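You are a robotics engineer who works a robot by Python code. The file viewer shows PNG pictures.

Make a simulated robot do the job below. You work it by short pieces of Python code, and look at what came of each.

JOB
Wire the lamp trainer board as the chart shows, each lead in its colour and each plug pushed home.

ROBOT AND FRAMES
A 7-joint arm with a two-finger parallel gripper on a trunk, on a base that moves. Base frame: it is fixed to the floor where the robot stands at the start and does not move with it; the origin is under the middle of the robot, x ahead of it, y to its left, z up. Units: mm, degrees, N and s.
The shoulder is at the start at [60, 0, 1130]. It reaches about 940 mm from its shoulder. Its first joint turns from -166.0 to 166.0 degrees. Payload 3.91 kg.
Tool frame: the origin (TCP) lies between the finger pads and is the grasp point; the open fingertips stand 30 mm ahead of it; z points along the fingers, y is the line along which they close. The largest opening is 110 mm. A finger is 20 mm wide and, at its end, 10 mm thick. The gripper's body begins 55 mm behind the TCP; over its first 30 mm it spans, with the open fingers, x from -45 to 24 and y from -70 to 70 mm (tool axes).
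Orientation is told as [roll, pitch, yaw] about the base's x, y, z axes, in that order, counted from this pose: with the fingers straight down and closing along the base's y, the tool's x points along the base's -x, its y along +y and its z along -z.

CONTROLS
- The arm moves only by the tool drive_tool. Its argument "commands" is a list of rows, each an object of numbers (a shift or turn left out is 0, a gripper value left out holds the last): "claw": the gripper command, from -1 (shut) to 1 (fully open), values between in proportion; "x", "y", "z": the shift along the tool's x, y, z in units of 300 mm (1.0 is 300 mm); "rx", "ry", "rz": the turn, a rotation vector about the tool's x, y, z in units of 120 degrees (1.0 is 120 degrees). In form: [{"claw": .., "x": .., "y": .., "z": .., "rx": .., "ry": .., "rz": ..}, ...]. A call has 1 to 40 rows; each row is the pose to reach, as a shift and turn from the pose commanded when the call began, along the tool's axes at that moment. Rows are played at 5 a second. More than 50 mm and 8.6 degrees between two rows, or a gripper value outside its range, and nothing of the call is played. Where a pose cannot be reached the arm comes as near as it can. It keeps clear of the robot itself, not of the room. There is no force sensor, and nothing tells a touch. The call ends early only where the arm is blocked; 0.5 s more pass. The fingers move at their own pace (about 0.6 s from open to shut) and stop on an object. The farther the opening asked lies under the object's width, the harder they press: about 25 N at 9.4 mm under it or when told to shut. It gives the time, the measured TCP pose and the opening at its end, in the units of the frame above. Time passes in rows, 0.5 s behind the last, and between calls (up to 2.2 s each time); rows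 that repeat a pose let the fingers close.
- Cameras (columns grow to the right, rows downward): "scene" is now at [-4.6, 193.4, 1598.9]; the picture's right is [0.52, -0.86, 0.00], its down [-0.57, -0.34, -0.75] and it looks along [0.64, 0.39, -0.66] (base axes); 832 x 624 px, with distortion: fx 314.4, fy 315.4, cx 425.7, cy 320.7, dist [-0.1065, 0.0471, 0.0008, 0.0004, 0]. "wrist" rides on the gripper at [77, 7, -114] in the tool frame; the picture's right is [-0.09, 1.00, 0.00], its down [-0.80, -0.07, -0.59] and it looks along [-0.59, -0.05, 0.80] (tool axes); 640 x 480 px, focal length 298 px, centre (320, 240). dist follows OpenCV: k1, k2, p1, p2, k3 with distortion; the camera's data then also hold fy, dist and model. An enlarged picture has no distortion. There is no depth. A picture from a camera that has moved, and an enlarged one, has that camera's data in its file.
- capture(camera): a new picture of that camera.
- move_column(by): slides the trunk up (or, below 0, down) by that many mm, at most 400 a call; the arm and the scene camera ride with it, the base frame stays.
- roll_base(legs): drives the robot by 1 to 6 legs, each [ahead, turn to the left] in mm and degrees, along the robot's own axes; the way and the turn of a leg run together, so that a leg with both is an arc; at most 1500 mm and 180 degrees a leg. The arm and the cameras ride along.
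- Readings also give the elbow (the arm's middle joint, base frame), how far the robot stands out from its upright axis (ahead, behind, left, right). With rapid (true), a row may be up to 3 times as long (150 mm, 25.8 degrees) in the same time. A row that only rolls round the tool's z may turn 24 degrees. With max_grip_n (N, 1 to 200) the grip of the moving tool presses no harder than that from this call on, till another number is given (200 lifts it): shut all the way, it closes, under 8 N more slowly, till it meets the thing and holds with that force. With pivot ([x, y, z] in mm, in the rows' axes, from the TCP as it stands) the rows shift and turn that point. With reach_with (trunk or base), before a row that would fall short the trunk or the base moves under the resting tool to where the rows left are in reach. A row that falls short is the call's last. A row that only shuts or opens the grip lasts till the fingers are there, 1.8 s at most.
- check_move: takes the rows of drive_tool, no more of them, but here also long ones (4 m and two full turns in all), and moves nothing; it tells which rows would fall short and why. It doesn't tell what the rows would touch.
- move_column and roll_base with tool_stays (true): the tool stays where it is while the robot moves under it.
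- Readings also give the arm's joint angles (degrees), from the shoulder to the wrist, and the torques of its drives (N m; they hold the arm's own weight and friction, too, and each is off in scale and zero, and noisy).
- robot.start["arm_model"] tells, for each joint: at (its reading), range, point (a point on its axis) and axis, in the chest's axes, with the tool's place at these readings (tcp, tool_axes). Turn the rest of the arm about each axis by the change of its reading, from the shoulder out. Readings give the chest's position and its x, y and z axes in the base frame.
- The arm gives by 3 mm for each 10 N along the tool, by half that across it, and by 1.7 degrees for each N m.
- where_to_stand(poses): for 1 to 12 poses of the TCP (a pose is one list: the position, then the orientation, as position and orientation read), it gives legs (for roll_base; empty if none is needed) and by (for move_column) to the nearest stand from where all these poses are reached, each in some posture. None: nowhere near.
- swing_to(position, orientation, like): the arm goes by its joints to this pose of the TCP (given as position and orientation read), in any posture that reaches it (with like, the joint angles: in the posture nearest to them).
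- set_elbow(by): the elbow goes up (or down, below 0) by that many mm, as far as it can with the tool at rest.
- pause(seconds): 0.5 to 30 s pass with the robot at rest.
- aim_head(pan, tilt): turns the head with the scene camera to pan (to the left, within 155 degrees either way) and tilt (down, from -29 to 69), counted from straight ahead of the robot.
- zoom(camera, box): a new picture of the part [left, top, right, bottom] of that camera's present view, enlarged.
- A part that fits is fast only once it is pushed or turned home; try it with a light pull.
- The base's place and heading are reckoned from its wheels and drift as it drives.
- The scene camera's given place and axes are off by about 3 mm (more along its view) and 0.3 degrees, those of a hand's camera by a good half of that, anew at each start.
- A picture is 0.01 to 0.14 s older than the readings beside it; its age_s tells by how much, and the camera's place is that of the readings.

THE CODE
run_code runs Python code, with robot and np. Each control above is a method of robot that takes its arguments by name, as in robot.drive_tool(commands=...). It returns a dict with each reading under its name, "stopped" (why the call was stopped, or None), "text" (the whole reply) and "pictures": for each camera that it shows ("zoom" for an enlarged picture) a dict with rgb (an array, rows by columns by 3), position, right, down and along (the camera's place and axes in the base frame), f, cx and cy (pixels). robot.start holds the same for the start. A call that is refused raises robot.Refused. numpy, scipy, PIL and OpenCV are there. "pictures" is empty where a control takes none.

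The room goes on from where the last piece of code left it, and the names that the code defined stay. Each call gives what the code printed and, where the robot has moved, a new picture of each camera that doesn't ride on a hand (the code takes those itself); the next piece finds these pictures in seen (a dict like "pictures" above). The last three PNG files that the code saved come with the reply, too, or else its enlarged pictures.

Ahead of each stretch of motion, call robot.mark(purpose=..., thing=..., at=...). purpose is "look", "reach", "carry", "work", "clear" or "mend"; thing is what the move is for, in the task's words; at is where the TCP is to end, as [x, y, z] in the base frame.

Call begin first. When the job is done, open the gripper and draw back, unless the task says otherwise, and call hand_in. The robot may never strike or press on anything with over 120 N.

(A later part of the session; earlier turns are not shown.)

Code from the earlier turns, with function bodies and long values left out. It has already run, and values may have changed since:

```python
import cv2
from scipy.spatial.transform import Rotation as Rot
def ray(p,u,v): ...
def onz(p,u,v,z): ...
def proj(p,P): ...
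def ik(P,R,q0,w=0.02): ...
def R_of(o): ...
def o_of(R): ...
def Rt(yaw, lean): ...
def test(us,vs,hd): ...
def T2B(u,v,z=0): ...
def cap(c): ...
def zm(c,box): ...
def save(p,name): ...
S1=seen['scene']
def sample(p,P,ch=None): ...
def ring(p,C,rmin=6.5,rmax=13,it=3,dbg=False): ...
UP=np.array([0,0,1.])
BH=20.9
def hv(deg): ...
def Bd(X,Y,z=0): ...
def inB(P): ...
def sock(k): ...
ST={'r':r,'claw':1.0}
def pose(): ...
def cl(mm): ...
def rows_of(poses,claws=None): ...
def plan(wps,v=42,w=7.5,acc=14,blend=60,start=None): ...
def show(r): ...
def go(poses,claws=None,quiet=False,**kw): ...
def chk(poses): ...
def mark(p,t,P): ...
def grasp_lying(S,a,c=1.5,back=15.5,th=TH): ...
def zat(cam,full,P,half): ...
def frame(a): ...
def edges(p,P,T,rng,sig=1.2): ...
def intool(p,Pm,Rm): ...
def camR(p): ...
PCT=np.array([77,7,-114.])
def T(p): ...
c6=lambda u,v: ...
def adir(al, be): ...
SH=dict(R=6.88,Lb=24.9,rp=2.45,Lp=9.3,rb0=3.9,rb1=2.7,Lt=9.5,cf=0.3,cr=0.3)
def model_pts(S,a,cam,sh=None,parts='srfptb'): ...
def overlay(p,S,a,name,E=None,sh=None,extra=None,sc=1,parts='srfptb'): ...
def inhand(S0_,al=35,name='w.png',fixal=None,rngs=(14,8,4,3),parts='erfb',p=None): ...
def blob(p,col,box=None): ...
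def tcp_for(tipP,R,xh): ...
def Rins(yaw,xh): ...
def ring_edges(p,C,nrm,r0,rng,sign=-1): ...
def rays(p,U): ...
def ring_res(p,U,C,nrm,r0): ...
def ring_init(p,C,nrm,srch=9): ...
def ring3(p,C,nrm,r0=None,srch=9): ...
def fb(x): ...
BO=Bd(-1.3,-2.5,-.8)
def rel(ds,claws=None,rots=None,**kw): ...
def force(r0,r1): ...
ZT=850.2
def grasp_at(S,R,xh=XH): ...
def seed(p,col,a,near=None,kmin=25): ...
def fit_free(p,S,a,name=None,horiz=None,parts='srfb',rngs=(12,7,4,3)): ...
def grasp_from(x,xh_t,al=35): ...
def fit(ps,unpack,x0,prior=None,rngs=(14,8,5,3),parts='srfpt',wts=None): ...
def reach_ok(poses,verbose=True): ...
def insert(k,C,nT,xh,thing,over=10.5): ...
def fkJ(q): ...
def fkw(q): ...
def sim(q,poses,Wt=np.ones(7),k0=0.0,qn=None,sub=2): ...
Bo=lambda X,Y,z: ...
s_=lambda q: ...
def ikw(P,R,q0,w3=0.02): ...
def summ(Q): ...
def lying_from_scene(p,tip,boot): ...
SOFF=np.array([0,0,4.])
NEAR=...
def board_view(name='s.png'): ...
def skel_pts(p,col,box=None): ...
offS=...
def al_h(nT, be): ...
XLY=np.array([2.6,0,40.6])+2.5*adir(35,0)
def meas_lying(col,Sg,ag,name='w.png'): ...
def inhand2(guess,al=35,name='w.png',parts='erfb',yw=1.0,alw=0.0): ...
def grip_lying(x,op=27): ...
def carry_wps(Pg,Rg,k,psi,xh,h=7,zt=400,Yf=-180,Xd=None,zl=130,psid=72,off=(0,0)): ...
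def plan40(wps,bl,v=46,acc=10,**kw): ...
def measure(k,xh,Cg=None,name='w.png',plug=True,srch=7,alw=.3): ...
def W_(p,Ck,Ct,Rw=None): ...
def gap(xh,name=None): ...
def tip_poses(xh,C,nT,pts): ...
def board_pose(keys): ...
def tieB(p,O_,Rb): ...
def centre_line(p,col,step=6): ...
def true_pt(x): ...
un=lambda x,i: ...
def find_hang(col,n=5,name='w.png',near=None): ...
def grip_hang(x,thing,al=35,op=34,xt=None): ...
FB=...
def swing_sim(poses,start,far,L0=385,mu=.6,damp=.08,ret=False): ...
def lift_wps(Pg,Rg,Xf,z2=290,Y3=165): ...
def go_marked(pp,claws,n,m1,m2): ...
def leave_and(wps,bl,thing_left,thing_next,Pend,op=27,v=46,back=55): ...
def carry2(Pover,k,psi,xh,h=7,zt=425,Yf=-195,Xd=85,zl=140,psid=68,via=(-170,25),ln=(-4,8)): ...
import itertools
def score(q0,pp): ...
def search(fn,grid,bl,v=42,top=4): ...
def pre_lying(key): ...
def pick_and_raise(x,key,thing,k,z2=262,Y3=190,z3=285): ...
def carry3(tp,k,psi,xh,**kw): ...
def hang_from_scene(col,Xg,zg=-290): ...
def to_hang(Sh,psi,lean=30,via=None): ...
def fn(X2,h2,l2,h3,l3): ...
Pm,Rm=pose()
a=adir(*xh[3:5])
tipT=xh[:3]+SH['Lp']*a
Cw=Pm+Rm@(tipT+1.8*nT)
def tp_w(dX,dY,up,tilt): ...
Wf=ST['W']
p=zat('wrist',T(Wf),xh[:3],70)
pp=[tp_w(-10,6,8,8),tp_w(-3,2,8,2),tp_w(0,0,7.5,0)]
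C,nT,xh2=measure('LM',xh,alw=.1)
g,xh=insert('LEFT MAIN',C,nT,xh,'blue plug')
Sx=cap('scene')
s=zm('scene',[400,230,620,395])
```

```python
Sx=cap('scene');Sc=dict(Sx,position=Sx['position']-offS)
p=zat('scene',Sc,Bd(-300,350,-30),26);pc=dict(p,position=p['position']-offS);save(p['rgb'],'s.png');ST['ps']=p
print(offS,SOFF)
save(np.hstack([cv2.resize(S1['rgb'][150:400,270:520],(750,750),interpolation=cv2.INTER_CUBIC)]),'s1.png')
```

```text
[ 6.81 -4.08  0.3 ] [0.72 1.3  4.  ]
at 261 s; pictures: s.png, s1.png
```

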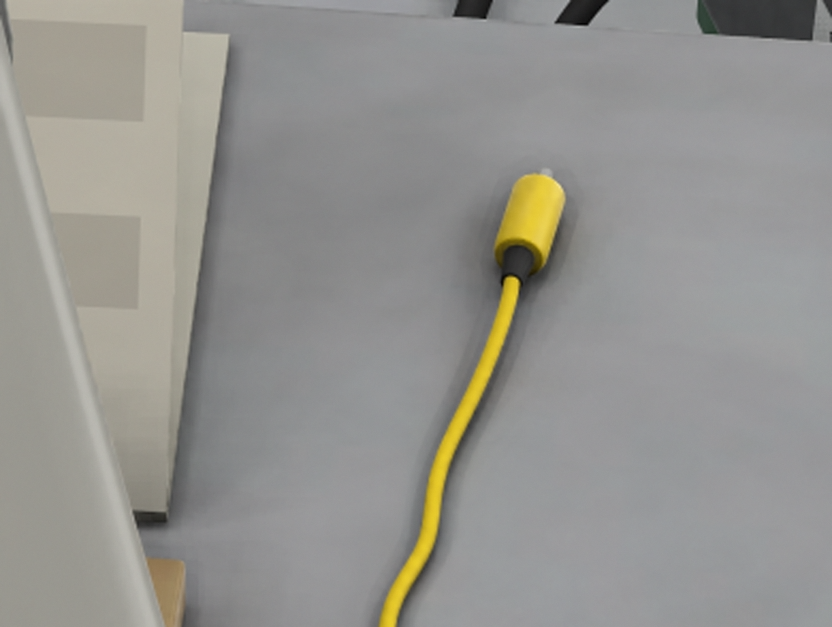

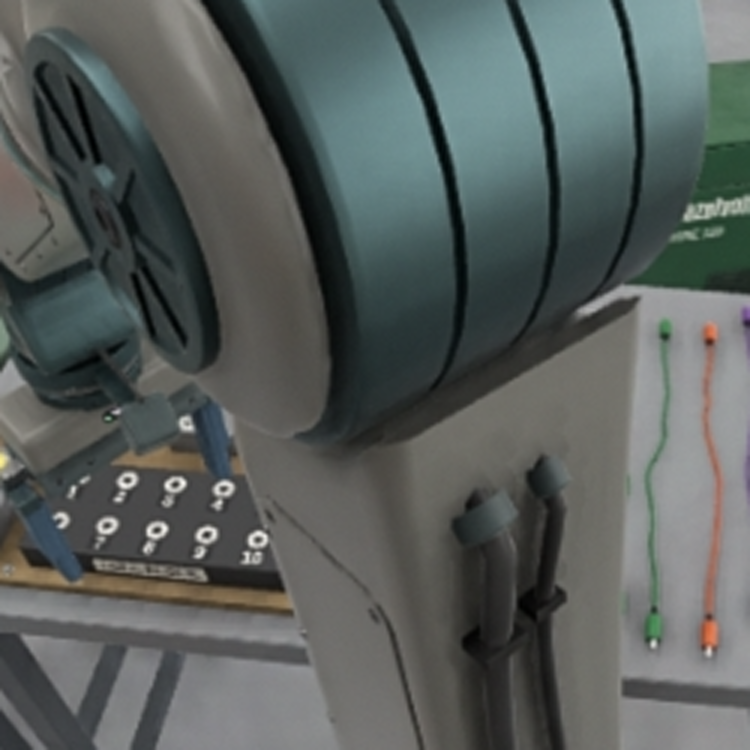

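```python
for nm,u_,v_,z_ in [('chart foot',167,520,0),('rear foot',229,35,0),('plate corner',185,561,12),('tip',546,171,7),('boot',512,282,7),('cable',435,490,2)]:
    print(nm,inB(onz(pc,u_,v_,ZT+z_)))
Sf,af=lying_from_scene(p,(546,171),(512,282));print(inB(Sf),np.degrees(np.arctan2(af[1],af[0]))-BH)
# chart's edge higher up
o_,d_=ray(pc,183,5)
for t in np.linspace(900,1100,5): print(inB(o_+t*d_))
# hand width from wrist picture
Wt=T(ST['W'])
for u_,v_ in [(78,343),(560,322),(125,285),(520,262)]:
    o_,d_=ray(Wt,u_,v_);print([np.round(o_+(z_-o_[2])/d_[2]*d_,1) for z_ in(-55,-65)])
p2=zat('scene',Sc,pose()[0]-100*pose()[1][:,2],90);save(p2['rgb'],'s.png')
```

```text
chart foot [-246.45  287.2   -46.5 ]
rear foot [-238.83  479.59  -46.5 ]
plate corner [-254.26  260.48  -34.5 ]
tip [-327.83  422.42  -39.5 ]
boot [-322.54  377.1   -39.5 ]
cable [-309.82  303.14  -44.5 ]
[-334.05  411.79  -39.5 ] -6.650441896494343
[-262.45  205.83  161.9 ]
[-257.17  245.99  132.59]
[-251.89  286.16  103.28]
[-246.61  326.32   73.97]
[-241.33  366.48   44.65]
[array([ -1.5, -80.1, -55. ]), array([ 11.8, -65.3, -65. ])]
[array([ -4.4,  74.2, -55. ]), array([  9.4,  62.8, -65. ])]
[array([ 22.9, -51.9, -55. ]), array([ 32.1, -41.9, -65. ])]
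[array([ 21.8,  54.4, -55. ]), array([ 31.2,  46.3, -65. ])]
at 261 s; pictures: s.png
```

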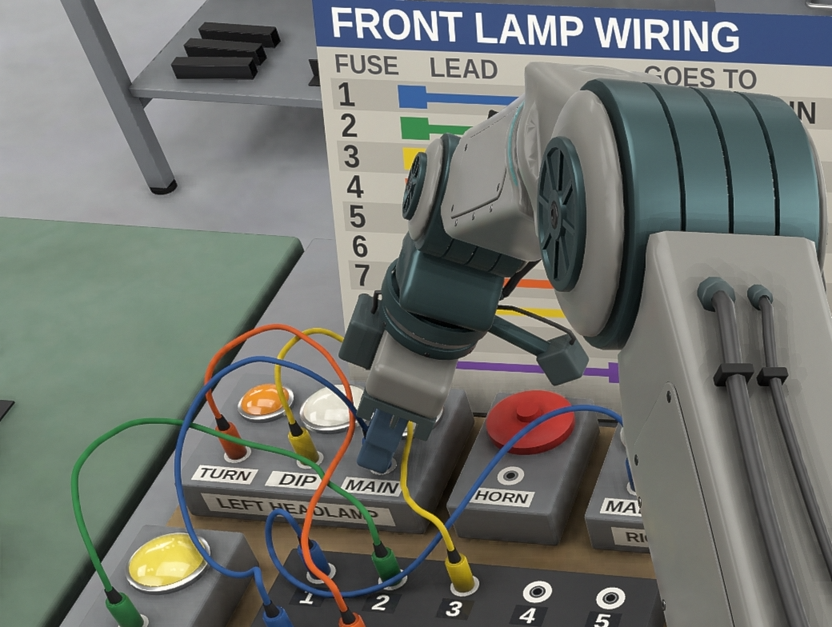

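```python
NEAR['y1f']=(Sf,af)
Sg,ag,Pg,Rg,Pre=pre_lying('y1f');print(inB(Sg),inB(Pg),o_of(Rg)[2]-BH)
Pm,Rm=pose();Pb=Pm-75*Rm[:,2]+[0,0,10];p0=[(Pm,Rm)]+plan([(Pb,Rm)],v=30,acc=16)
qb=sim(ST['r']['joint angles'],p0)[-1];b=inB(Pb);print(b)
res=[]
for h1,l1,X2,h2,l2 in itertools.product([105,120,135],[20,0,-15],[-325,-370],[140,155,170],[-20,-35,-50]):
    wps=[(Bd(b[0]-35,b[1]-10,235),Rm),(Bd(-160,150,245),Rt(BH+h1,l1)),(Bd(X2,255,150),Rt(BH+h2,l2)),(Pre+[0,0,40]-25*ag,Rg),(Pre,Rg)]
    pp=plan40(wps,[55,110,80,30],v=46,acc=12,start=(Pb,Rm));s_,Q=score(qb,pp);res.append((s_,(h1,l1,X2,h2,l2),pp,Q))
res.sort(key=lambda r_:r_[0])
for s_,prm,pp,Q in res[:5]: print(round(s_),prm,len(pp),end='');summ(Q)
print(np.round(res[0][3][::2]))
```

```text
[-331.05  409.79  -41.5 ] [-326.74  372.8   -20.34] -186.65044189649433
[ 41.91 170.06 114.62]
79 (120, 0, -370, 140, -20) 25  min [  17.   33.  -49.   69.  -48.  -23. -119.] max [ 52.  74.  21.  91.  16.  69. -79.] end [  19.   74.  -48.   82.  -30.  -22. -102.] maxstep [10.  8. 16.  3.  8. 13.  7.]
79 (105, 20, -370, 140, -20) 25  min [  17.   34.  -49.   69.  -48.  -23. -119.] max [ 54.  74.  22.  91.  16.  67. -79.] end [  19.   74.  -48.   82.  -30.  -22. -102.] maxstep [10.  8. 16.  3.  8. 13.  7.]
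80 (105, 0, -370, 140, -20) 24  min [  17.   33.  -49.   69.  -49.  -23. -118.] max [ 52.  74.  21.  91.  16.  68. -78.] end [  19.   74.  -48.   82.  -31.  -22. -102.] maxstep [10.  8. 16.  3.  8. 14.  7.]
80 (135, -15, -370, 140, -20) 28  min [  17.   30.  -49.   69.  -48.  -23. -119.] max [ 52.  74.  21.  91.  16.  67. -79.] end [  19.   74.  -48.   82.  -30.  -22. -102.] maxstep [10.  8. 16.  3.  8. 13.  7.]
80 (120, 20, -370, 140, -20) 24  min [  17.   37.  -49.   69.  -49.  -23. -120.] max [ 54.  74.  22.  91.  16.  72. -79.] end [  19.   74.  -48.   82.  -31.  -22. -102.] maxstep [10.  8. 16.  3.  8. 13.  7.]
[[  37.   53.   21.   69.   16.   50.  -80.]
 [  38.   48.   21.   70.   16.   54.  -79.]
 [  40.   42.   21.   70.   15.   61.  -79.]
 [  41.   38.   18.   72.    6.   67.  -85.]
 [  42.   34.   15.   76.   -3.   69.  -92.]
 [  44.   33.   12.   81.  -11.   65. -101.]
 [  49.   35.   10.   83.  -18.   57. -110.]
 [  52.   39.    7.   84.  -25.   47. -118.]
 [  50.   42.    3.   87.  -33.   32. -118.]
 [  41.   46.  -10.   90.  -45.   13. -108.]
 [  21.   59.  -40.   91.  -42.  -13.  -99.]
 [  18.   71.  -49.   86.  -31.  -23. -103.]
 [  19.   74.  -48.   82.  -30.  -22. -102.]]
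at 261 s; pictures: none, as the robot has not moved
```

```python
qg=res[0][3][-1];ppR=res[0][2]
qg=sim(qg,plan([(Pg,Rg)],start=(Pre,Rg)))[-1];print(np.round(qg),np.round([inB(x) for x in fkw(qg)[2]]))
xh0=np.r_[XLY,35,0];res2=[]
for h1,l1,h2,l2,ps in itertools.product([130,150,170],[-30,-10,10],[110,130],[0,20],[100,115,130]):
    w1=[(Pg+[0,0,45],Rg),(Bd(-385,325,110),Rt(BH+(173+h1)/2,(-55+l1)/2)),(Bd(-530,210,260),Rt(BH+h1,l1))]
    p1=plan40(w1,[35,70],v=42,start=(Pg,Rg))
    Ri=Rins(BH+ps,xh0);Pa=tcp_for(sock('RD')+[0,0,10],Ri,xh0)
    w2=[(Bd(-260,170,230),Rt(BH+h2,l2)),(Pa+[0,0,70],Ri),(Pa,Ri)]
    p2=plan40(w2,[100,45],v=42,start=p1[-1]);s_,Q=score(qg,p1+p2);res2.append((s_,(h1,l1,h2,l2,ps),p1+p2,Q))
res2.sort(key=lambda r_:r_[0])
for s_,prm,pp,Q in res2[:8]: print(round(s_),prm,len(pp),end='');summ(Q)
print(np.round(res2[0][3][::2]))
```

```text
[  20.   77.  -48.   79.  -29.  -22. -102.] [[-355. -387.   73.]
 [-355. -387.  233.]
 [-295. -293.  259.]
 [-175.  -55.  293.]
 [-202.   47.  239.]
 [-307.  206.   97.]
 [-314.  263.   57.]]
69 (130, -30, 130, 0, 115) 33  min [  20.   27.  -48.   78.  -50.  -22. -124.] max [ 63.  76.  23.  90.  18.  68. -97.] end [  59.   56.   22.   78.   17.   60. -116.] maxstep [ 7.  7. 11.  2.  7. 11.  4.]
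69 (130, -30, 110, 20, 115) 32  min [  20.   27.  -48.   78.  -50.  -22. -124.] max [ 63.  76.  22.  90.  18.  71. -97.] end [  58.   55.   22.   78.   18.   60. -117.] maxstep [ 7.  7. 11.  2.  7. 11.  4.]
70 (130, -30, 130, 20, 130) 32  min [  20.   27.  -48.   68.  -50.  -22. -127.] max [ 63.  76.  22.  90.  13.  79. -97.] end [  55.   60.   22.   68.   12.   72. -124.] maxstep [ 7.  7. 11.  2.  7. 11.  4.]
70 (130, -30, 130, 0, 130) 33  min [  20.   27.  -48.   68.  -50.  -22. -124.] max [ 63.  76.  23.  90.  12.  76. -97.] end [  56.   60.   23.   68.   11.   72. -124.] maxstep [ 7.  7. 11.  3.  7. 11.  4.]
71 (130, -30, 110, 20, 130) 33  min [  20.   27.  -48.   68.  -50.  -22. -124.] max [ 63.  76.  23.  90.  13.  76. -97.] end [  56.   60.   22.   68.   12.   72. -124.] maxstep [ 7.  7. 11.  3.  7. 11.  4.]
71 (130, -30, 130, 20, 115) 32  min [  20.   27.  -48.   74.  -50.  -22. -127.] max [ 63.  76.  21.  90.  19.  78. -97.] end [  58.   55.   21.   78.   19.   60. -117.] maxstep [ 7.  7. 11.  2.  7. 11.  4.]
71 (130, -30, 130, 0, 100) 35  min [  20.   27.  -48.   80.  -50.  -22. -124.] max [ 63.  76.  23.  90.  24.  66. -97.] end [  61.   51.   23.   88.   24.   48. -110.] maxstep [ 7.  7. 11.  2.  7. 11.  4.]
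71 (130, -30, 110, 20, 100) 32  min [  20.   27.  -48.   79.  -50.  -22. -124.] max [ 63.  76.  21.  90.  25.  71. -97.] end [  60.   51.   21.   88.   25.   48. -111.] maxstep [ 7.  7. 11.  2.  7. 11.  4.]
[[  20.   76.  -48.   80.  -29.  -22. -102.]
 [  21.   71.  -46.   82.  -34.  -19. -101.]
 [  27.   58.  -33.   85.  -47.   -4.  -97.]
 [  40.   47.  -14.   86.  -48.   15. -103.]
 [  49.   39.   -6.   89.  -41.   26. -111.]
 [  57.   32.   -2.   90.  -34.   35. -118.]
 [  62.   28.   -0.   89.  -29.   42. -122.]
 [  63.   27.    0.   88.  -28.   44. -124.]
 [  62.   27.    1.   88.  -26.   46. -123.]
 [  60.   27.    4.   88.  -22.   52. -122.]
 [  56.   28.    8.   86.  -16.   59. -120.]
 [  54.   31.   12.   84.   -9.   65. -117.]
 [  54.   36.   15.   81.   -1.   67. -114.]
 [  56.   42.   19.   79.    8.   67. -113.]
 [  58.   49.   22.   78.   16.   66. -114.]
 [  59.   54.   23.   78.   18.   62. -116.]
 [  59.   56.   22.   78.   17.   60. -116.]]
at 261 s; pictures: none, as the robot has not moved
```

```python
wps=[(Bd(b[0]-35,b[1]-10,240),Rm),(Bd(-160,150,250),Rt(BH+120,0)),(Bd(-370,255,150),Rt(BH+140,-20)),(Pre+[0,0,40]-25*ag+(Bd(-10,0,0)-BO),Rg),(Pre,Rg)]
if leave_and(wps,[55,110,80,30],'blue plug','yellow lead, far plug',Pg,back=75,op=29):
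    x,nT=meas_lying('yellow',Sg,ag)
    board_view()
```

```text
min [  18.   33.  -48.   65.  -48.  -23. -119.] max [ 52.  74.  21.  91.  16.  70. -78.] end [  20.   74.  -48.   82.  -30.  -22. -103.] maxstep [10.  8. 16.  3.  8. 14.  7.]
31 rows: every row is in reach
t 268.0 P [755.1, 651.7, 895.5] B [-328.26  364.88   -1.2 ] o [0.1, 54.9, -165.8] open 29.1 q [19.3, 74.0, -47.9, 82.6, -29.8, -22.1, -103.1] tq [0.59, -20.37, -8.26, -2.94, 0.26, -0.17, -0.04] stopped None
   err [-1.04 -2.77 -2.86]
plug [-2.91 -3.66 65.1  35.18  0.85] dR -0.02 (0.25, 0.99) world [-330.75  416.53  -41.02] vs guess [0.3  6.74 0.48]
at 268 s; pictures: scene, w.png, s.png
```

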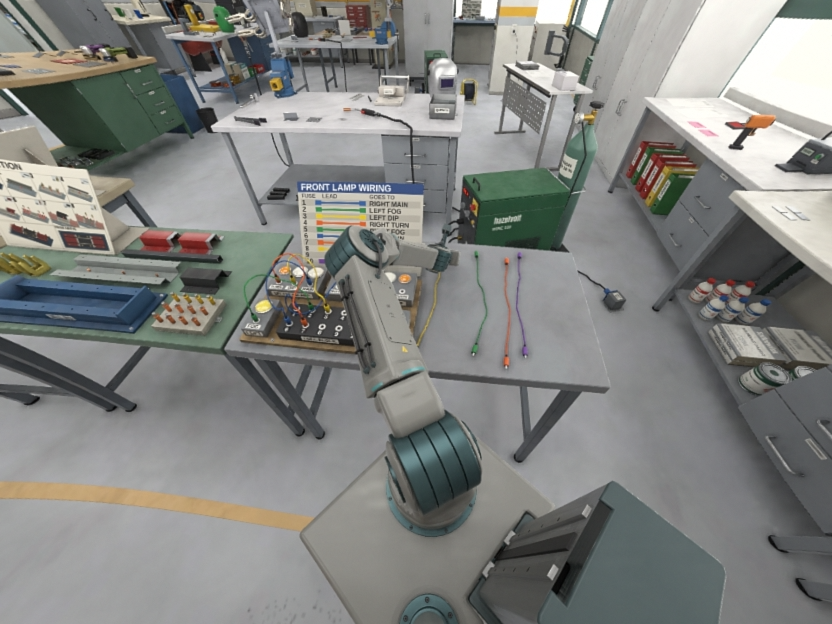

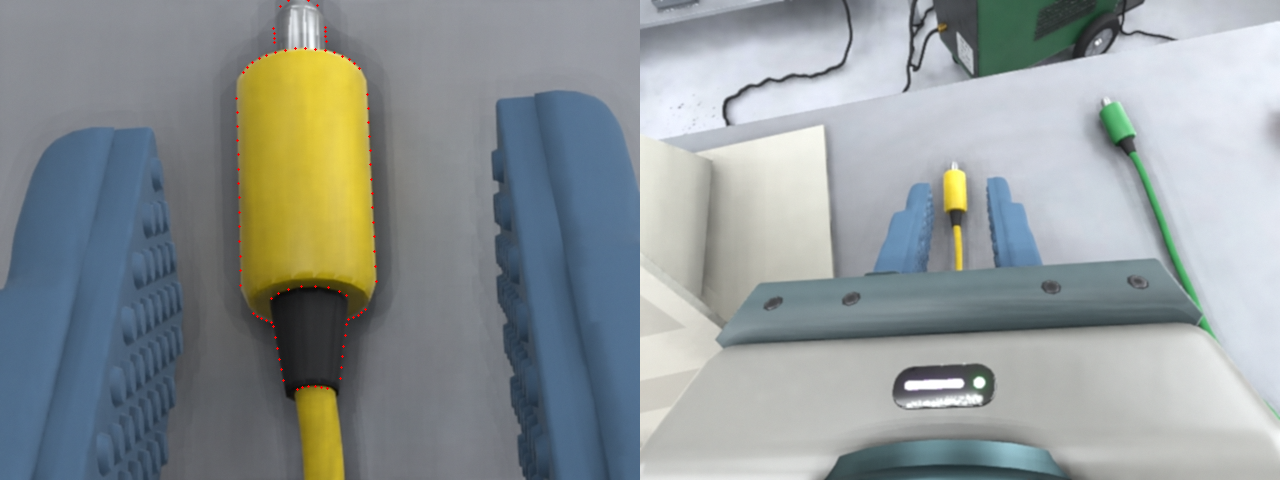

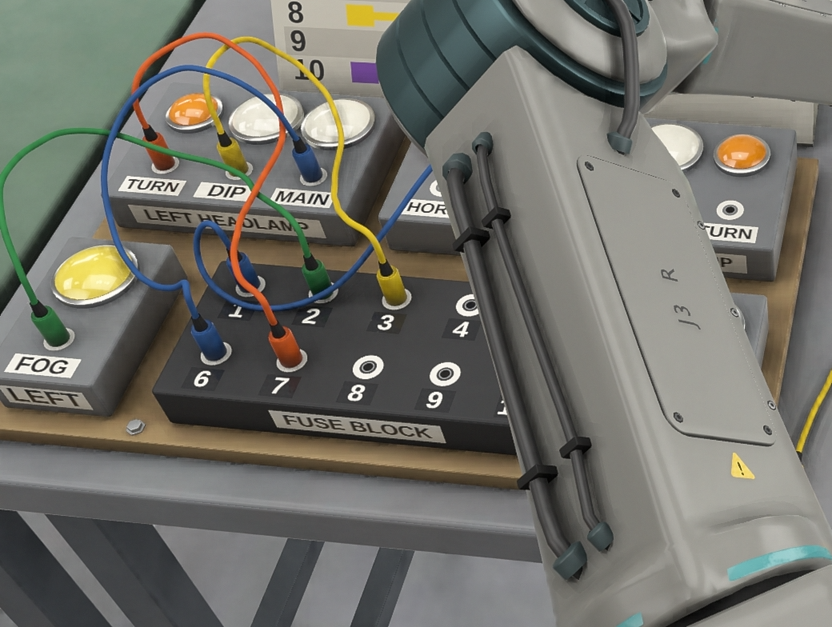

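```python
xh=grip_lying(x,op=29);Pm,Rm=pose()
if ST['q'][1]>.7 and 11.5<ST['r']['opening']<13.5:
    w1=[(Pm+[0,0,45]+(Bd(-8,-10,0)-BO),Rm),(Bd(-385,325,120),Rt(BH+152,-42)),(Bd(-520,205,270),Rt(BH+130,-25))]
    p1=plan40(w1,[35,70],v=42);summ(sim(ST['r']['joint angles'],p1))
    mark('carry','yellow lead',sock('RD')+[0,0,50])
    if reach_ok(p1): go(p1)
    Wf=cap('wrist');S=cap('scene');s=zm('scene',[380,220,600,385]);save(np.hstack([Wf['rgb'],cv2.resize(s['rgb'],(640,480))]),'s.png');ST['W']=Wf
```

```text
t 269.6 P [769.6, 660.1, 875.7] B [-325.58  381.42  -21.  ] o [0.1, 54.8, -166.5] open 12.6 q [21.1, 77.1, -46.8, 76.9, -29.5, -18.9, -101.8] tq [-0.33, -20.69, -8.41, -2.59, 0.26, -0.22, -0.05] stopped None
   err [ 1.58  0.82 -1.2 ]
in hand [ 4.09 -0.23 41.24 35.69 -0.41] (0.26, 0.81) finger clearance 4.2 axis at fingertip x=-0.7
  min [  21.   27.  -47.   77.  -50.  -19. -128.] max [ 66.  76.   5.  88. -23.  50. -98.] end [  66.   27.    5.   85.  -23.   50. -128.] maxstep [ 8.  8. 12.  2.  8. 12.  5.]
15 rows: every row is in reach
t 273.0 P [672.5, 415.4, 1167.2] B [-519.54  203.41  270.5 ] o [-0.3, 24.8, 150.9] open 12.6 q [66.1, 26.9, 4.2, 85.6, -22.8, 50.2, -128.1] tq [-0.06, -15.95, 0.27, -5.81, -0.37, -0.32, -0.07] stopped None
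   err [-1.64 -0.14  0.5 ]
at 274 s; pictures: scene, w.png, s.png
```

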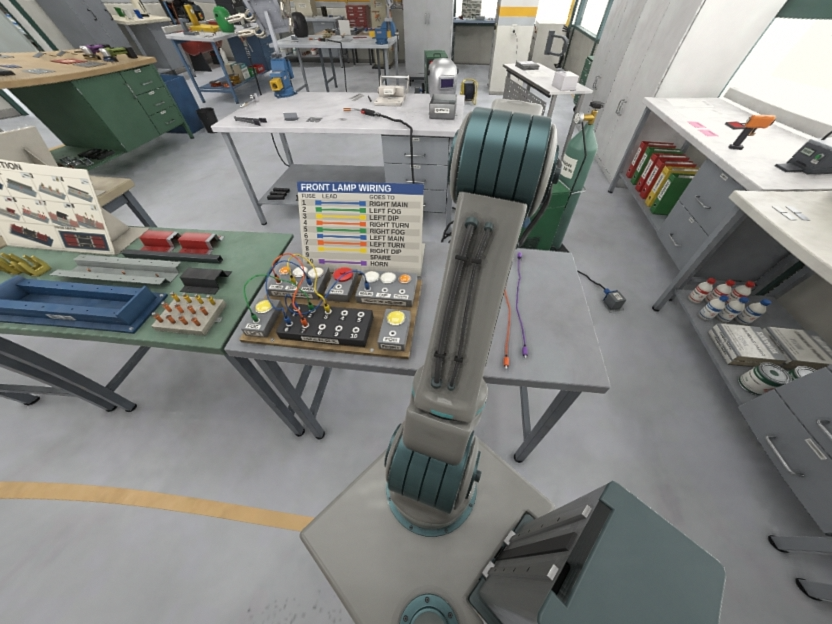

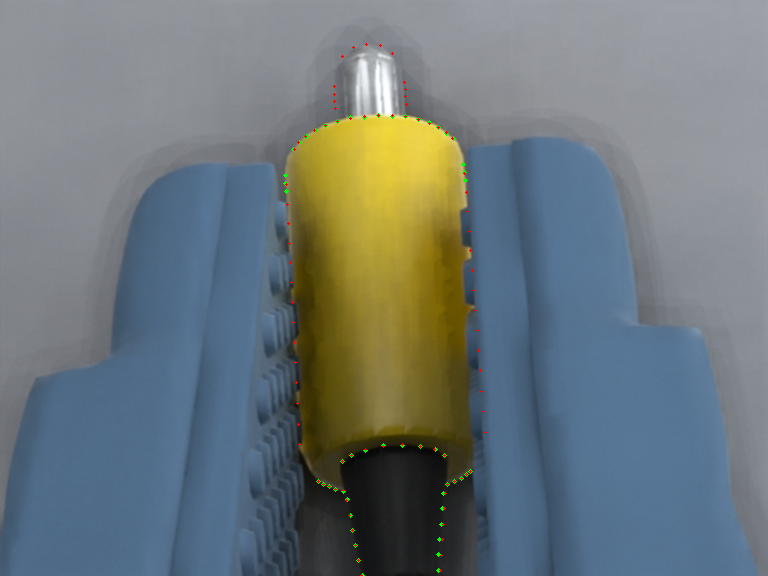

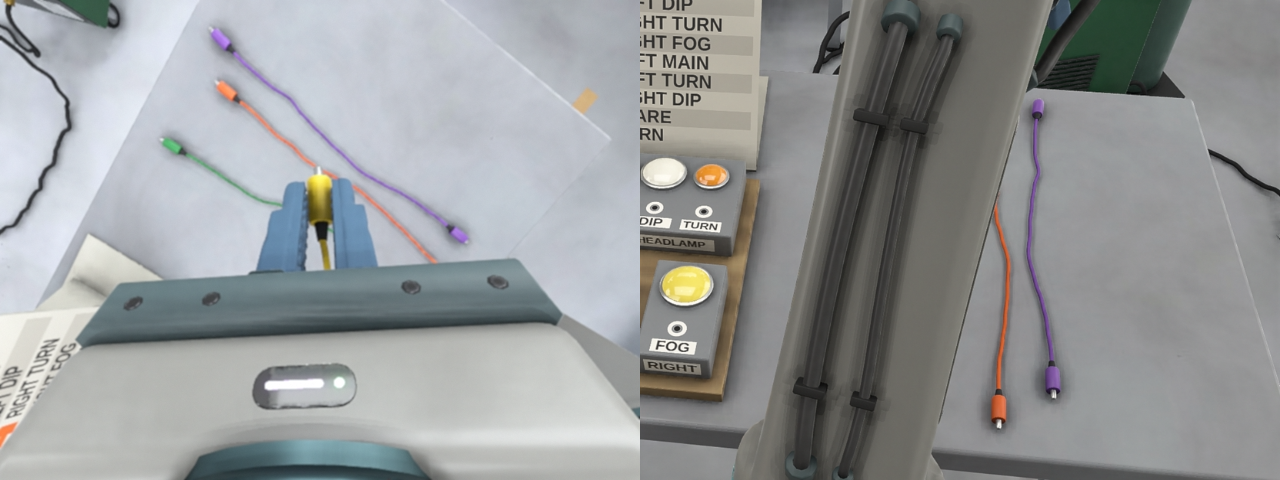

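```python
Sx=cap('scene');sch=zm('scene',[285,175,435,287]);sb=zm('scene',[245,255,425,375]);save(np.hstack([cv2.resize(sch['rgb'],(832,624)),cv2.resize(sb['rgb'],(832,624))]),'c.png')
Ri=Rins(BH+118,xh);Pa=tcp_for(sock('RD')+[0,0,10],Ri,xh)
w2=[(Bd(-260,185,205),Rt(BH+126,10)),(Pa+[0,0,70],Ri),(Pa,Ri)]
p2=plan40(w2,[100,45],v=42,acc=10);summ(sim(ST['r']['joint angles'],p2))
if reach_ok(p2):
    mark('carry','yellow plug to RIGHT DIP',Pa);go(p2)
    C,nT,xh=measure('RD',xh,alw=.1)
```

```text
min [  57.   27.    4.   75.  -22.   51. -128.] max [  66.   57.   24.   86.   16.   71. -114.] end [  59.   57.   23.   76.   16.   63. -117.] maxstep [1. 3. 2. 2. 4. 4. 2.]
17 rows: every row is in reach
t 278.4 P [521.2, 734.1, 949.0] B [-167.84  175.76   52.3 ] o [0.8, -35.5, 138.2] open 12.6 q [58.4, 57.6, 23.3, 75.2, 15.4, 63.0, -116.9] tq [-0.52, -20.36, 3.78, -4.25, 0.5, 0.44, -0.04] stopped None
   err [ 1.43  1.04 -3.36]
in hand [ 3.93 -0.02 41.77 36.43  0.28] (0.43, 0.88) finger clearance 4.4 axis at fingertip x=-1.4
ring [11.58  2.29 56.04] (85, 0.021) board [ 1.27 -1.86 -0.02] | tip height 6.26  off fwd 2.21 side 2.34 | tilt -1.0 0.9
at 279 s; pictures: scene, c.png, w.png
```

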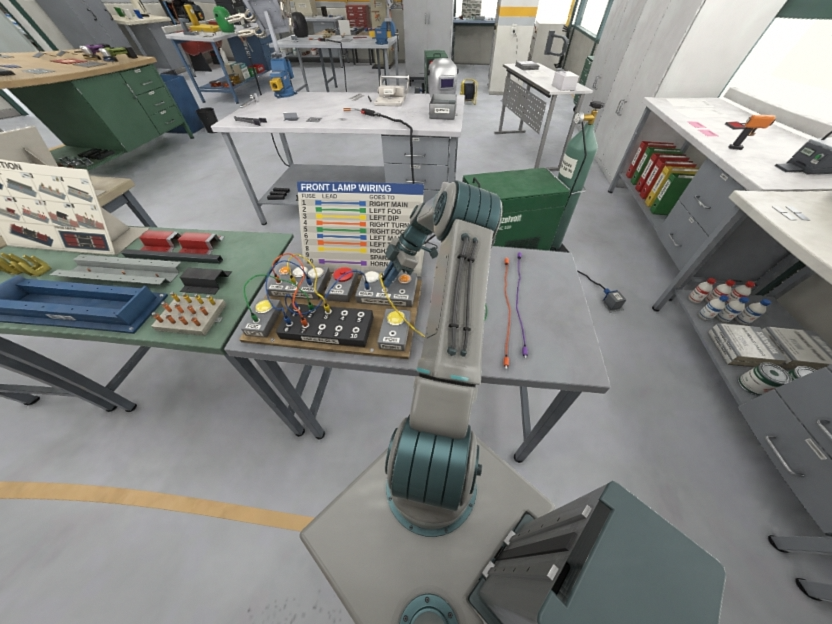

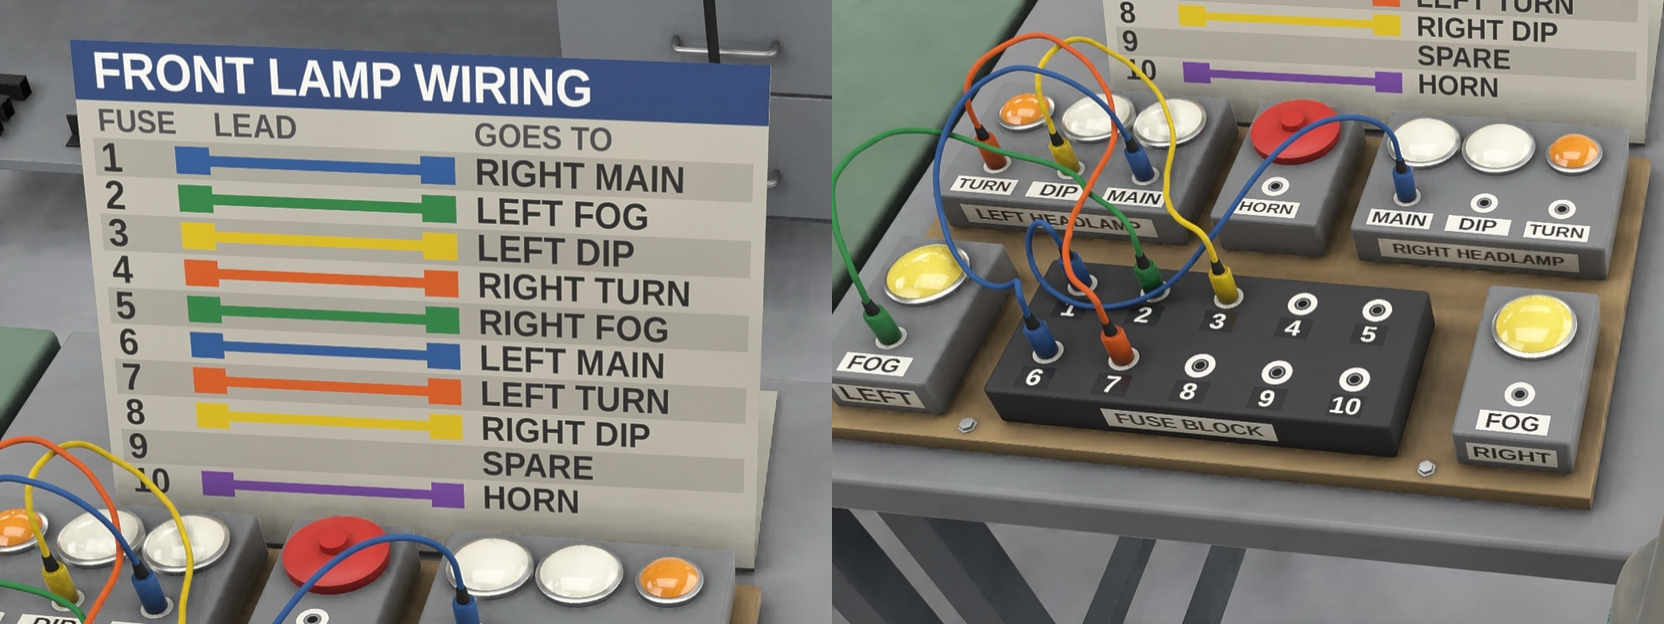

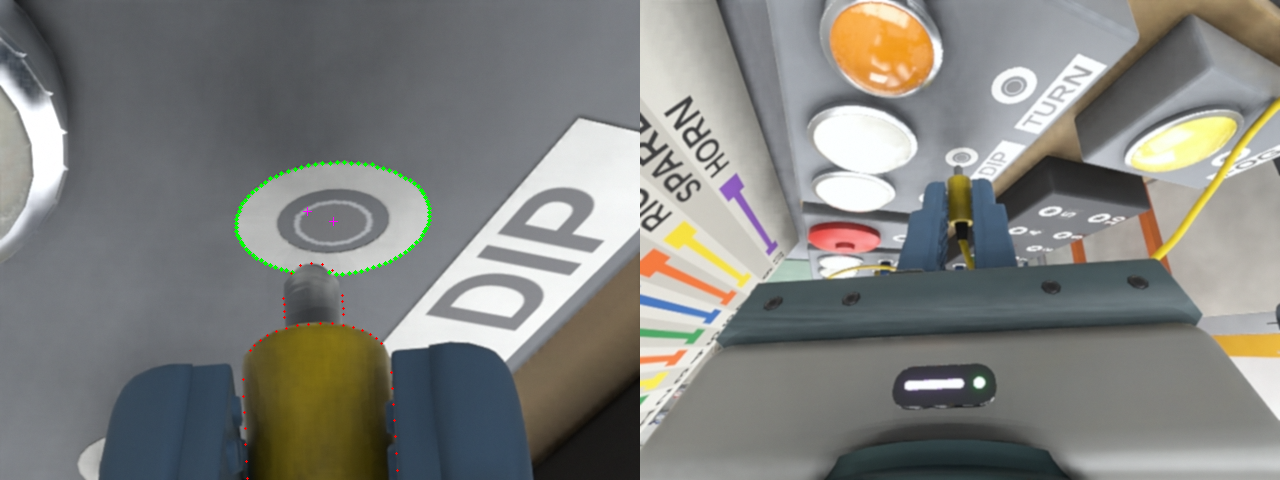

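```python
g,xh=insert('RIGHT DIP',C,nT,xh,'yellow plug')
Sx=cap('scene');s=zm('scene',[370,240,550,375]);save(s['rgb'],'s.png')
```

```text
t 280.8 P [519.2, 732.9, 935.5] B [-168.25  173.47   38.8 ] o [0.8, -35.8, 138.3] open 12.6 q [58.6, 58.9, 23.5, 75.7, 15.4, 61.7, -117.7] tq [-0.94, -19.31, 3.36, -3.62, 0.18, -0.02, -0.02] stopped None
   err [ 1.22 -0.91  2.83]
force [ 0.03 -0.58  2.42]
in hand [ 4.41  0.12 41.44 39.01  0.69] (0.36, 0.81) finger clearance 4.0 axis at fingertip x=-1.4
gap 0.34 [0.34] tilt -3.3
at 281 s; pictures: scene, w.png, s.png
```

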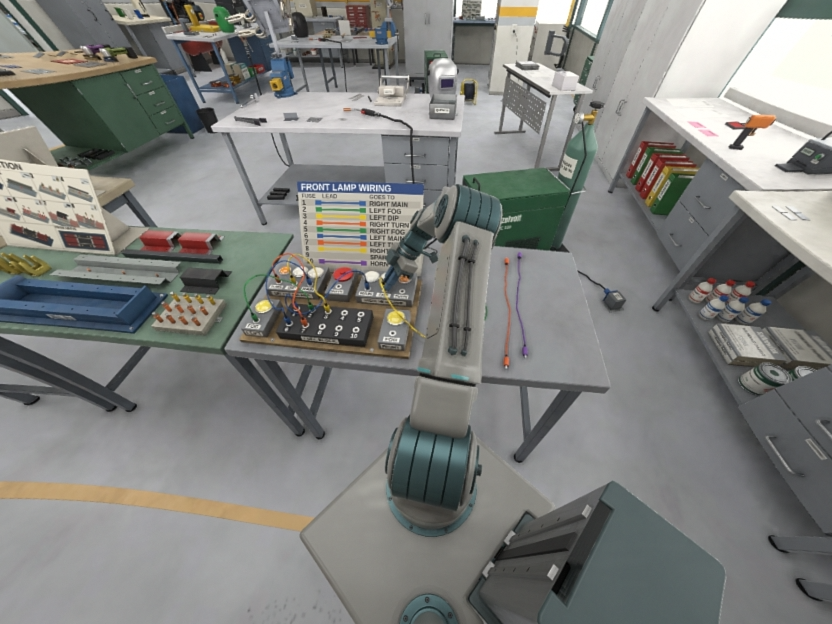

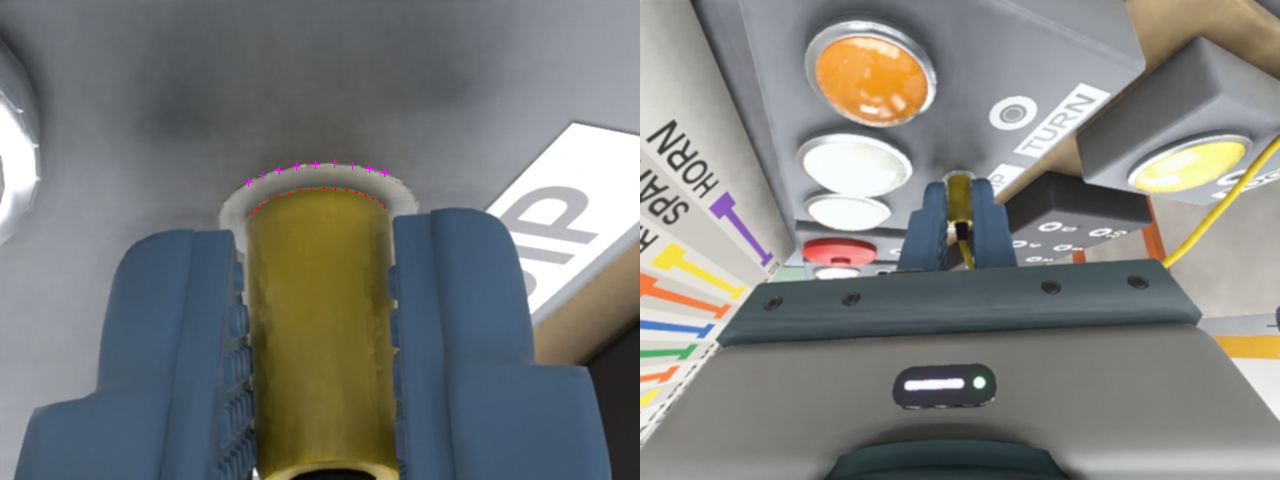

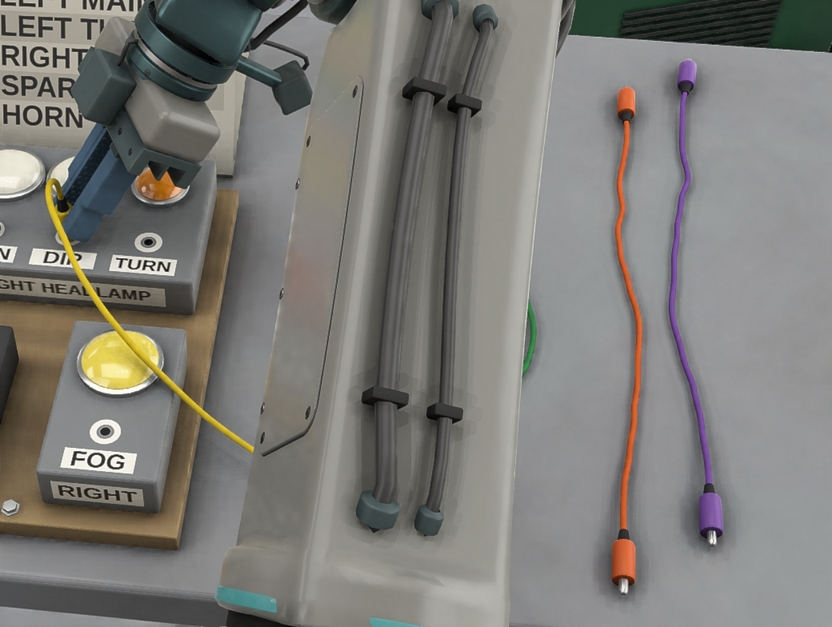

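```python
print(gap(np.r_[xh[:3],36.4,0],None)[0])
sc=dict(s,position=s['position']-offS)
for u_,v_,z_ in [(255,452,3),(255,452,15),(200,412,30)]: print(inB(onz(sc,u_,v_,ZT+z_)))
Pm,Rm=pose()
pz=zat('scene',dict(Sx,position=Sx['position']-offS),Pm-90*Rm[:,2],40);pzc=dict(pz,position=pz['position']-offS);im=pz['rgb'].copy()
for z_ in (-55,-85,-115,-145):
    for x_ in (-85,-65,-45,0,24):
        uv=proj(pzc,Pm+Rm@[x_,0,z_])[0];cv2.circle(im,tuple(int(i) for i in uv),3,(255,0,255) if x_ else (0,255,0),-1)
save(im,'s.png')
```

```text
in hand [ 4.41  0.08 41.43 38.99  0.6 ] (0.26, 0.83) finger clearance 4.0 axis at fingertip x=-1.3
gap 0.36 [0.36] tilt -3.3
0.36000000000000143
[-293.77   27.87  -43.5 ]
[-294.81   18.95  -31.5 ]
[-257.94   35.09  -16.5 ]
at 281 s; pictures: s.png
```

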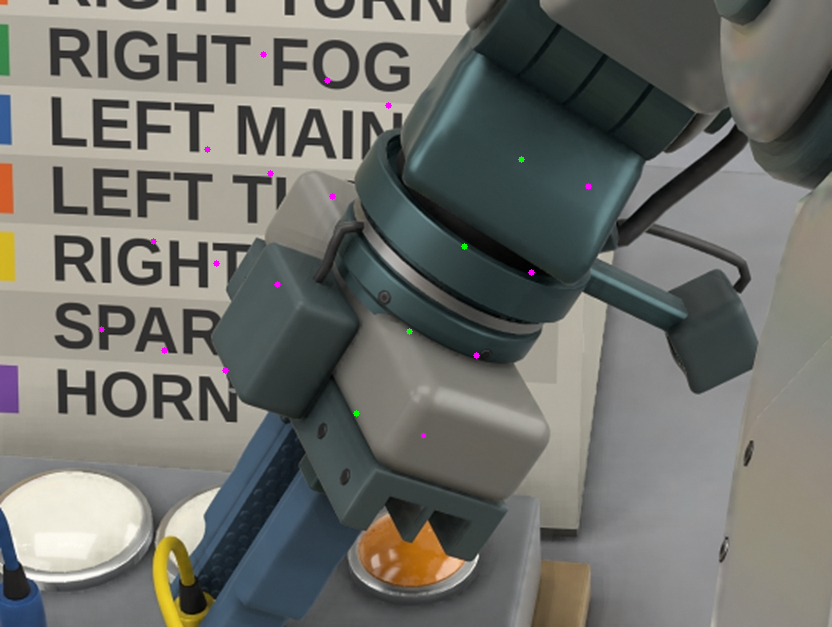

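```python
Pm,Rm=pose()
wps=[(Bd(-255,165,135),Rt(BH+100,15)),(Bd(-325,60,100),Rt(BH+50,-42))]
if leave_and(wps,[60],'yellow plug','yellow lead, other plug',Bd(-370,20,-20),back=65,op=27):
    Wf=cap('wrist');S=cap('scene');s=zm('scene',[370,240,550,375]);save(np.hstack([Wf['rgb'],cv2.resize(s['rgb'],(640,480))]),'s.png');ST['W']=Wf
```

```text
min [  26.   35.  -18.   71.  -14.   55. -118.] max [ 61.  59.  23.  95.  15.  77. -33.] end [ 26.  44. -18.  94. -14.  77. -33.] maxstep [4. 4. 4. 5. 3. 4. 8.]
24 rows: every row is in reach
t 286.7 P [467.7, 545.0, 996.6] B [-325.41   58.32   99.9 ] o [-0.1, 41.9, 70.9] open 27.8 q [25.3, 44.5, -18.6, 94.6, -13.0, 76.3, -33.2] tq [0.04, -17.24, -2.9, -3.5, -0.44, 0.7, -0.1] stopped None
   err [-1.42 -0.98 -0.1 ]
at 287 s; pictures: scene, s.png
```

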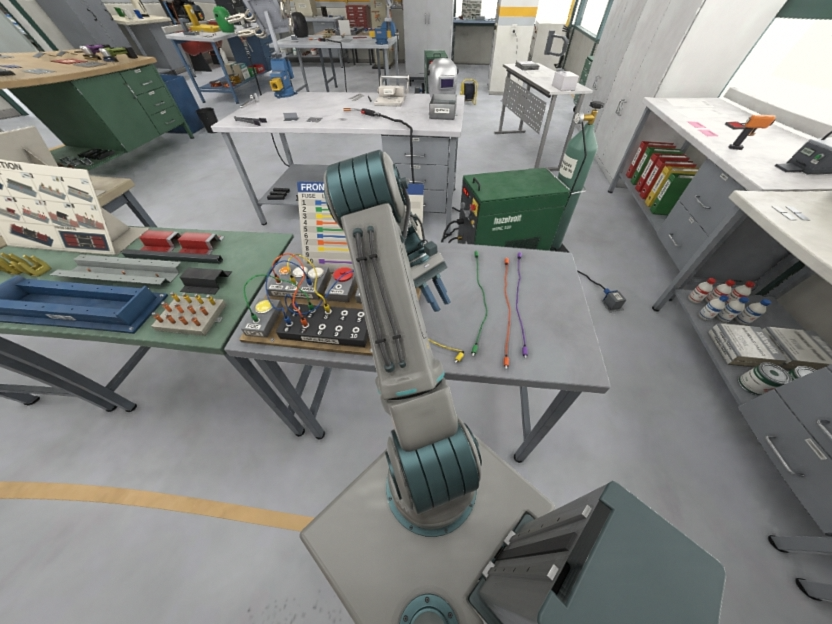

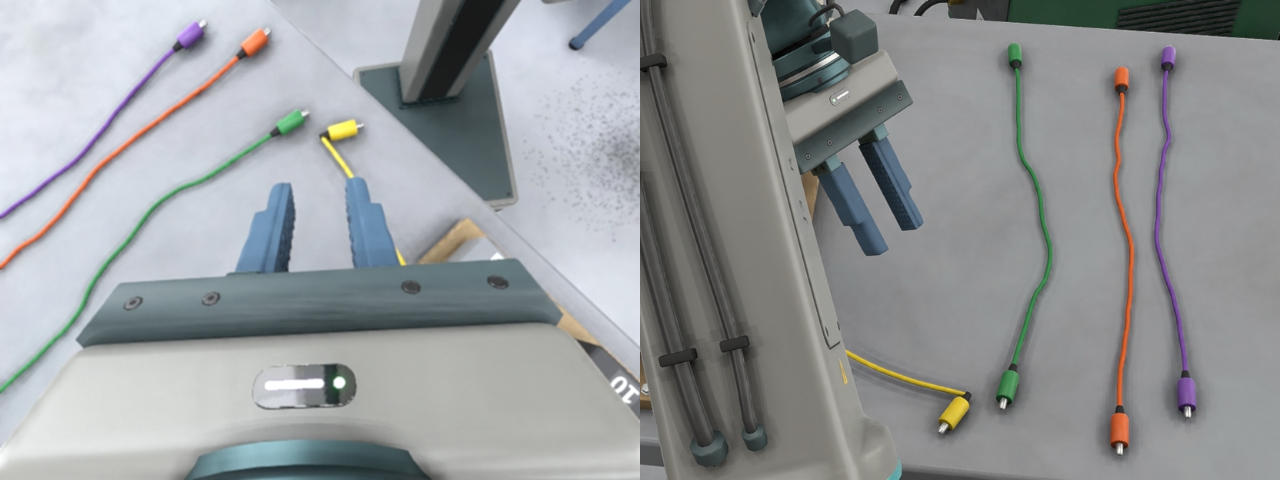

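```python
Wf=ST['W']
def lying_from_wrist(Wf,tip,boot):
    t=onz(Wf,*tip,ZT+6);b=onz(Wf,*boot,ZT+6);a=(t-b)/np.linalg.norm(t-b)
    S=(t+b)/2+a*(45.6/2-9.8);return S,a
p=zm('wrist',[260,80,400,185]);save(p['rgb'],'s.png');ST['pw']=p
S_,a_=lying_from_wrist(Wf,(363.5,126),(321,135.5));print(inB(S_),np.degrees(np.arctan2(-a_[1],-a_[0]))-BH)
S2_,a2_=lying_from_wrist(Wf,(309,113),(272,134.5));print('green',inB(S2_),np.degrees(np.arctan2(-a2_[1],-a2_[0]))-BH)
```

```text
[-389.83  -38.41  -40.5 ] -32.20286699833349
green [-434.53   -9.65  -40.5 ] -13.887560260915594
at 287 s; pictures: s.png
```

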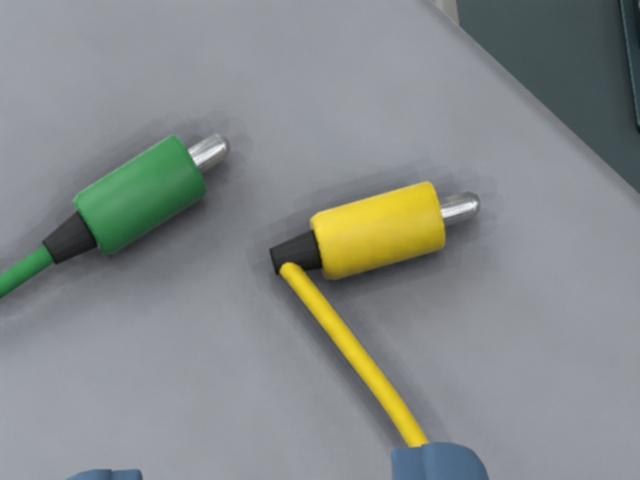

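```python
def approach_lying(S_,a_,col,thing,mid=[],bl=[],op=27):
    Sg=S_.copy();Sg[2]=ZT+5;ag=a_
    Rg=Rt(np.degrees(np.arctan2(-ag[1],-ag[0])),-55);Pg=Sg-Rg@XLY;Pre=Pg+24*UP-6*ag
    pp=plan40(mid+[(Pre+[0,0,35]-10*ag,Rg),(Pre,Rg)],bl+[30],v=42,acc=12);summ(sim(ST['r']['joint angles'],pp))
    if not reach_ok(pp): return None,None
    mark('reach',thing,Pg);go(pp,[cl(op)]*len(pp))
    return meas_lying(col,Sg,ag)
x,nT=approach_lying(S_,a_,'yellow','yellow lead, other plug')
```

```text
min [ 26.  45. -25.  89. -13.  76. -33.] max [ 51.  61. -19.  95.  29.  93.  -7.] end [ 51.  61. -25.  93.  29.  90.  -7.] maxstep [2. 1. 1. 1. 3. 2. 2.]
17 rows: every row is in reach
t 290.5 P [443.5, 442.6, 899.9] B [-412.44   -0.81    3.2 ] o [-0.2, 55.0, -11.6] open 27.8 q [51.5, 60.4, -23.8, 92.8, 28.5, 89.5, -6.4] tq [-0.13, -18.34, -3.68, -2.48, -0.15, 1.04, -0.07] stopped None
   err [ 0.78  0.77 -0.46]
plug [-11.12  -2.15  62.87  34.99  -3.65] dR -0.01 (0.26, 0.91) world [-390.2   -40.13  -41.97] vs guess [-0.37 -1.73 -0.47]
at 290 s; pictures: scene, w.png
```

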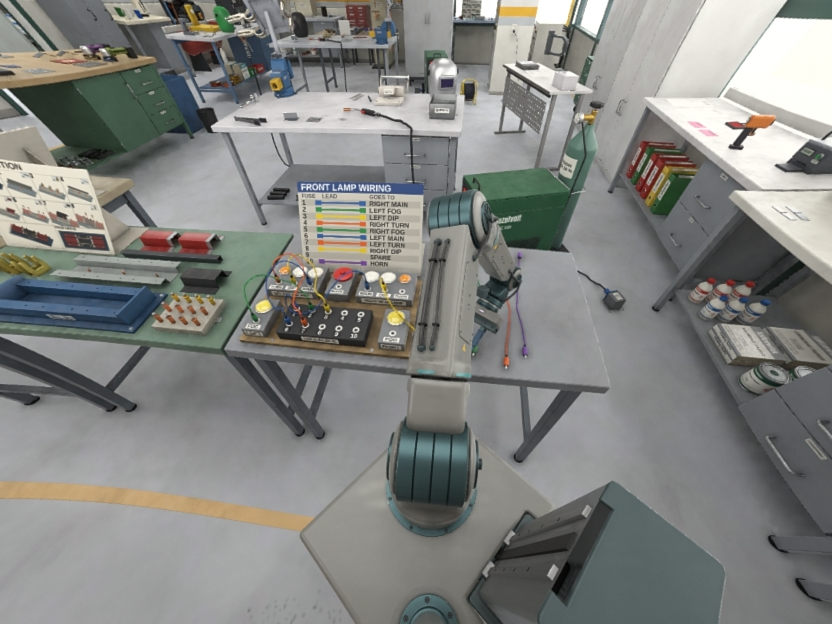

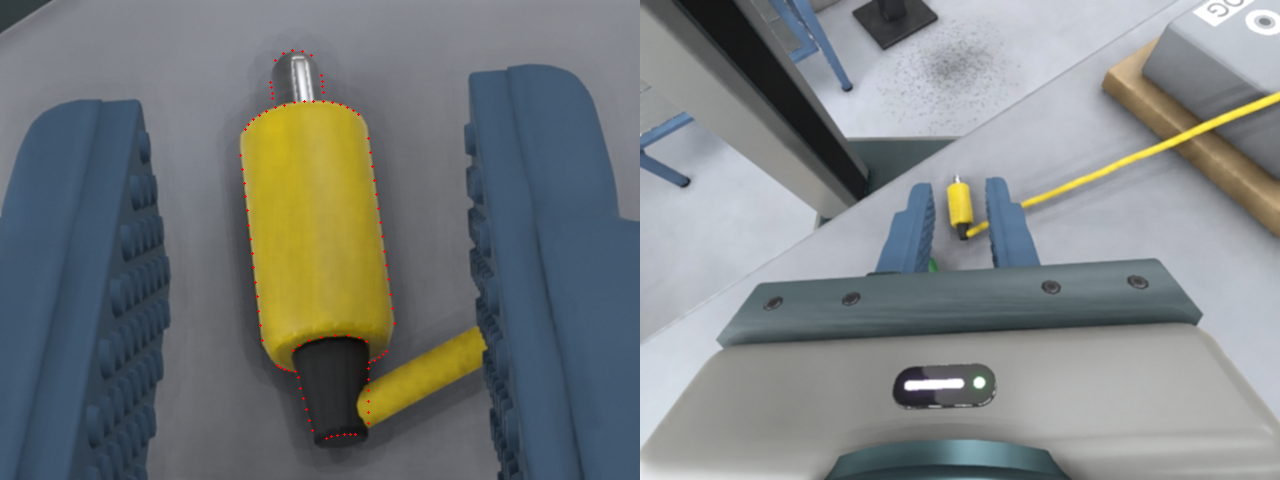

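```python
x1=x.copy();x1[:3]+=0.8*nT
xh=grip_lying(x1);Pm,Rm=pose()
if ST['q'][1]>.65 and 11.5<ST['r']['opening']<13.5:
    def fn(ps,z1,l1,h1):
        Ri=Rins(BH+ps,xh);Pa=tcp_for(sock('8')+[0,0,10],Ri,xh)
        return [(Pm+[0,0,60],Rm),(Bd(-260,-25,z1),Rt(BH+h1,l1)),(Pa+[0,0,75]+(Bd(-25,-15,0)-BO),Ri),(Pa+[0,0,25],Ri),(Pa,Ri)]
    res=search(fn,[[15,25],[130,160],[-25,-10],[-10,5]],[45,110,50,20])
```

```text
t 292.1 P [436.4, 445.6, 876.6] B [-407.1    -6.38  -20.1 ] o [-0.1, 55.0, -8.0] open 12.5 q [50.7, 62.9, -22.9, 92.5, 27.3, 87.1, -8.0] tq [-0.15, -18.76, -3.55, -2.14, -0.15, 1.06, -0.07] stopped None
   err [ 0.65  1.26 -0.09]
in hand [ 3.53  0.39 42.9  34.94  1.46] (0.52, 0.72) finger clearance 5.4 axis at fingertip x=-2.2
57 (25, 130, -10, -10) 23  min [-29.  16. -39.  93.  -3.  -9.  -8.] max [ 51.  62. -23. 131.  27.  89.  30.] end [-23.  36. -31. 127.  -1.  -9.  30.] maxstep [9. 5. 6. 5. 4. 6. 4.]
59 (25, 130, -25, -10) 23  min [-29.  17. -38.  93.  -1.  -9.  -8.] max [ 51.  62. -21. 130.  27.  89.  29.] end [-23.  36. -31. 127.   0.  -9.  29.] maxstep [10.  6.  7.  5.  5.  7.  5.]
61 (25, 160, -10, -10) 23  min [-29.  14. -39.  93.  -9.  -9.  -8.] max [ 51.  62. -23. 131.  27.  89.  36.] end [-24.  36. -33. 127.  -7.  -9.  36.] maxstep [10.  6.  7.  5.  5.  7.  5.]
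61 (25, 160, -25, -10) 23  min [-29.  15. -39.  93.  -6.  -9.  -8.] max [ 51.  62. -20. 130.  27.  89.  33.] end [-24.  36. -32. 127.  -4.  -9.  33.] maxstep [10.  6.  8.  5.  6.  7.  6.]
at 292 s; pictures: scene, w.png
```

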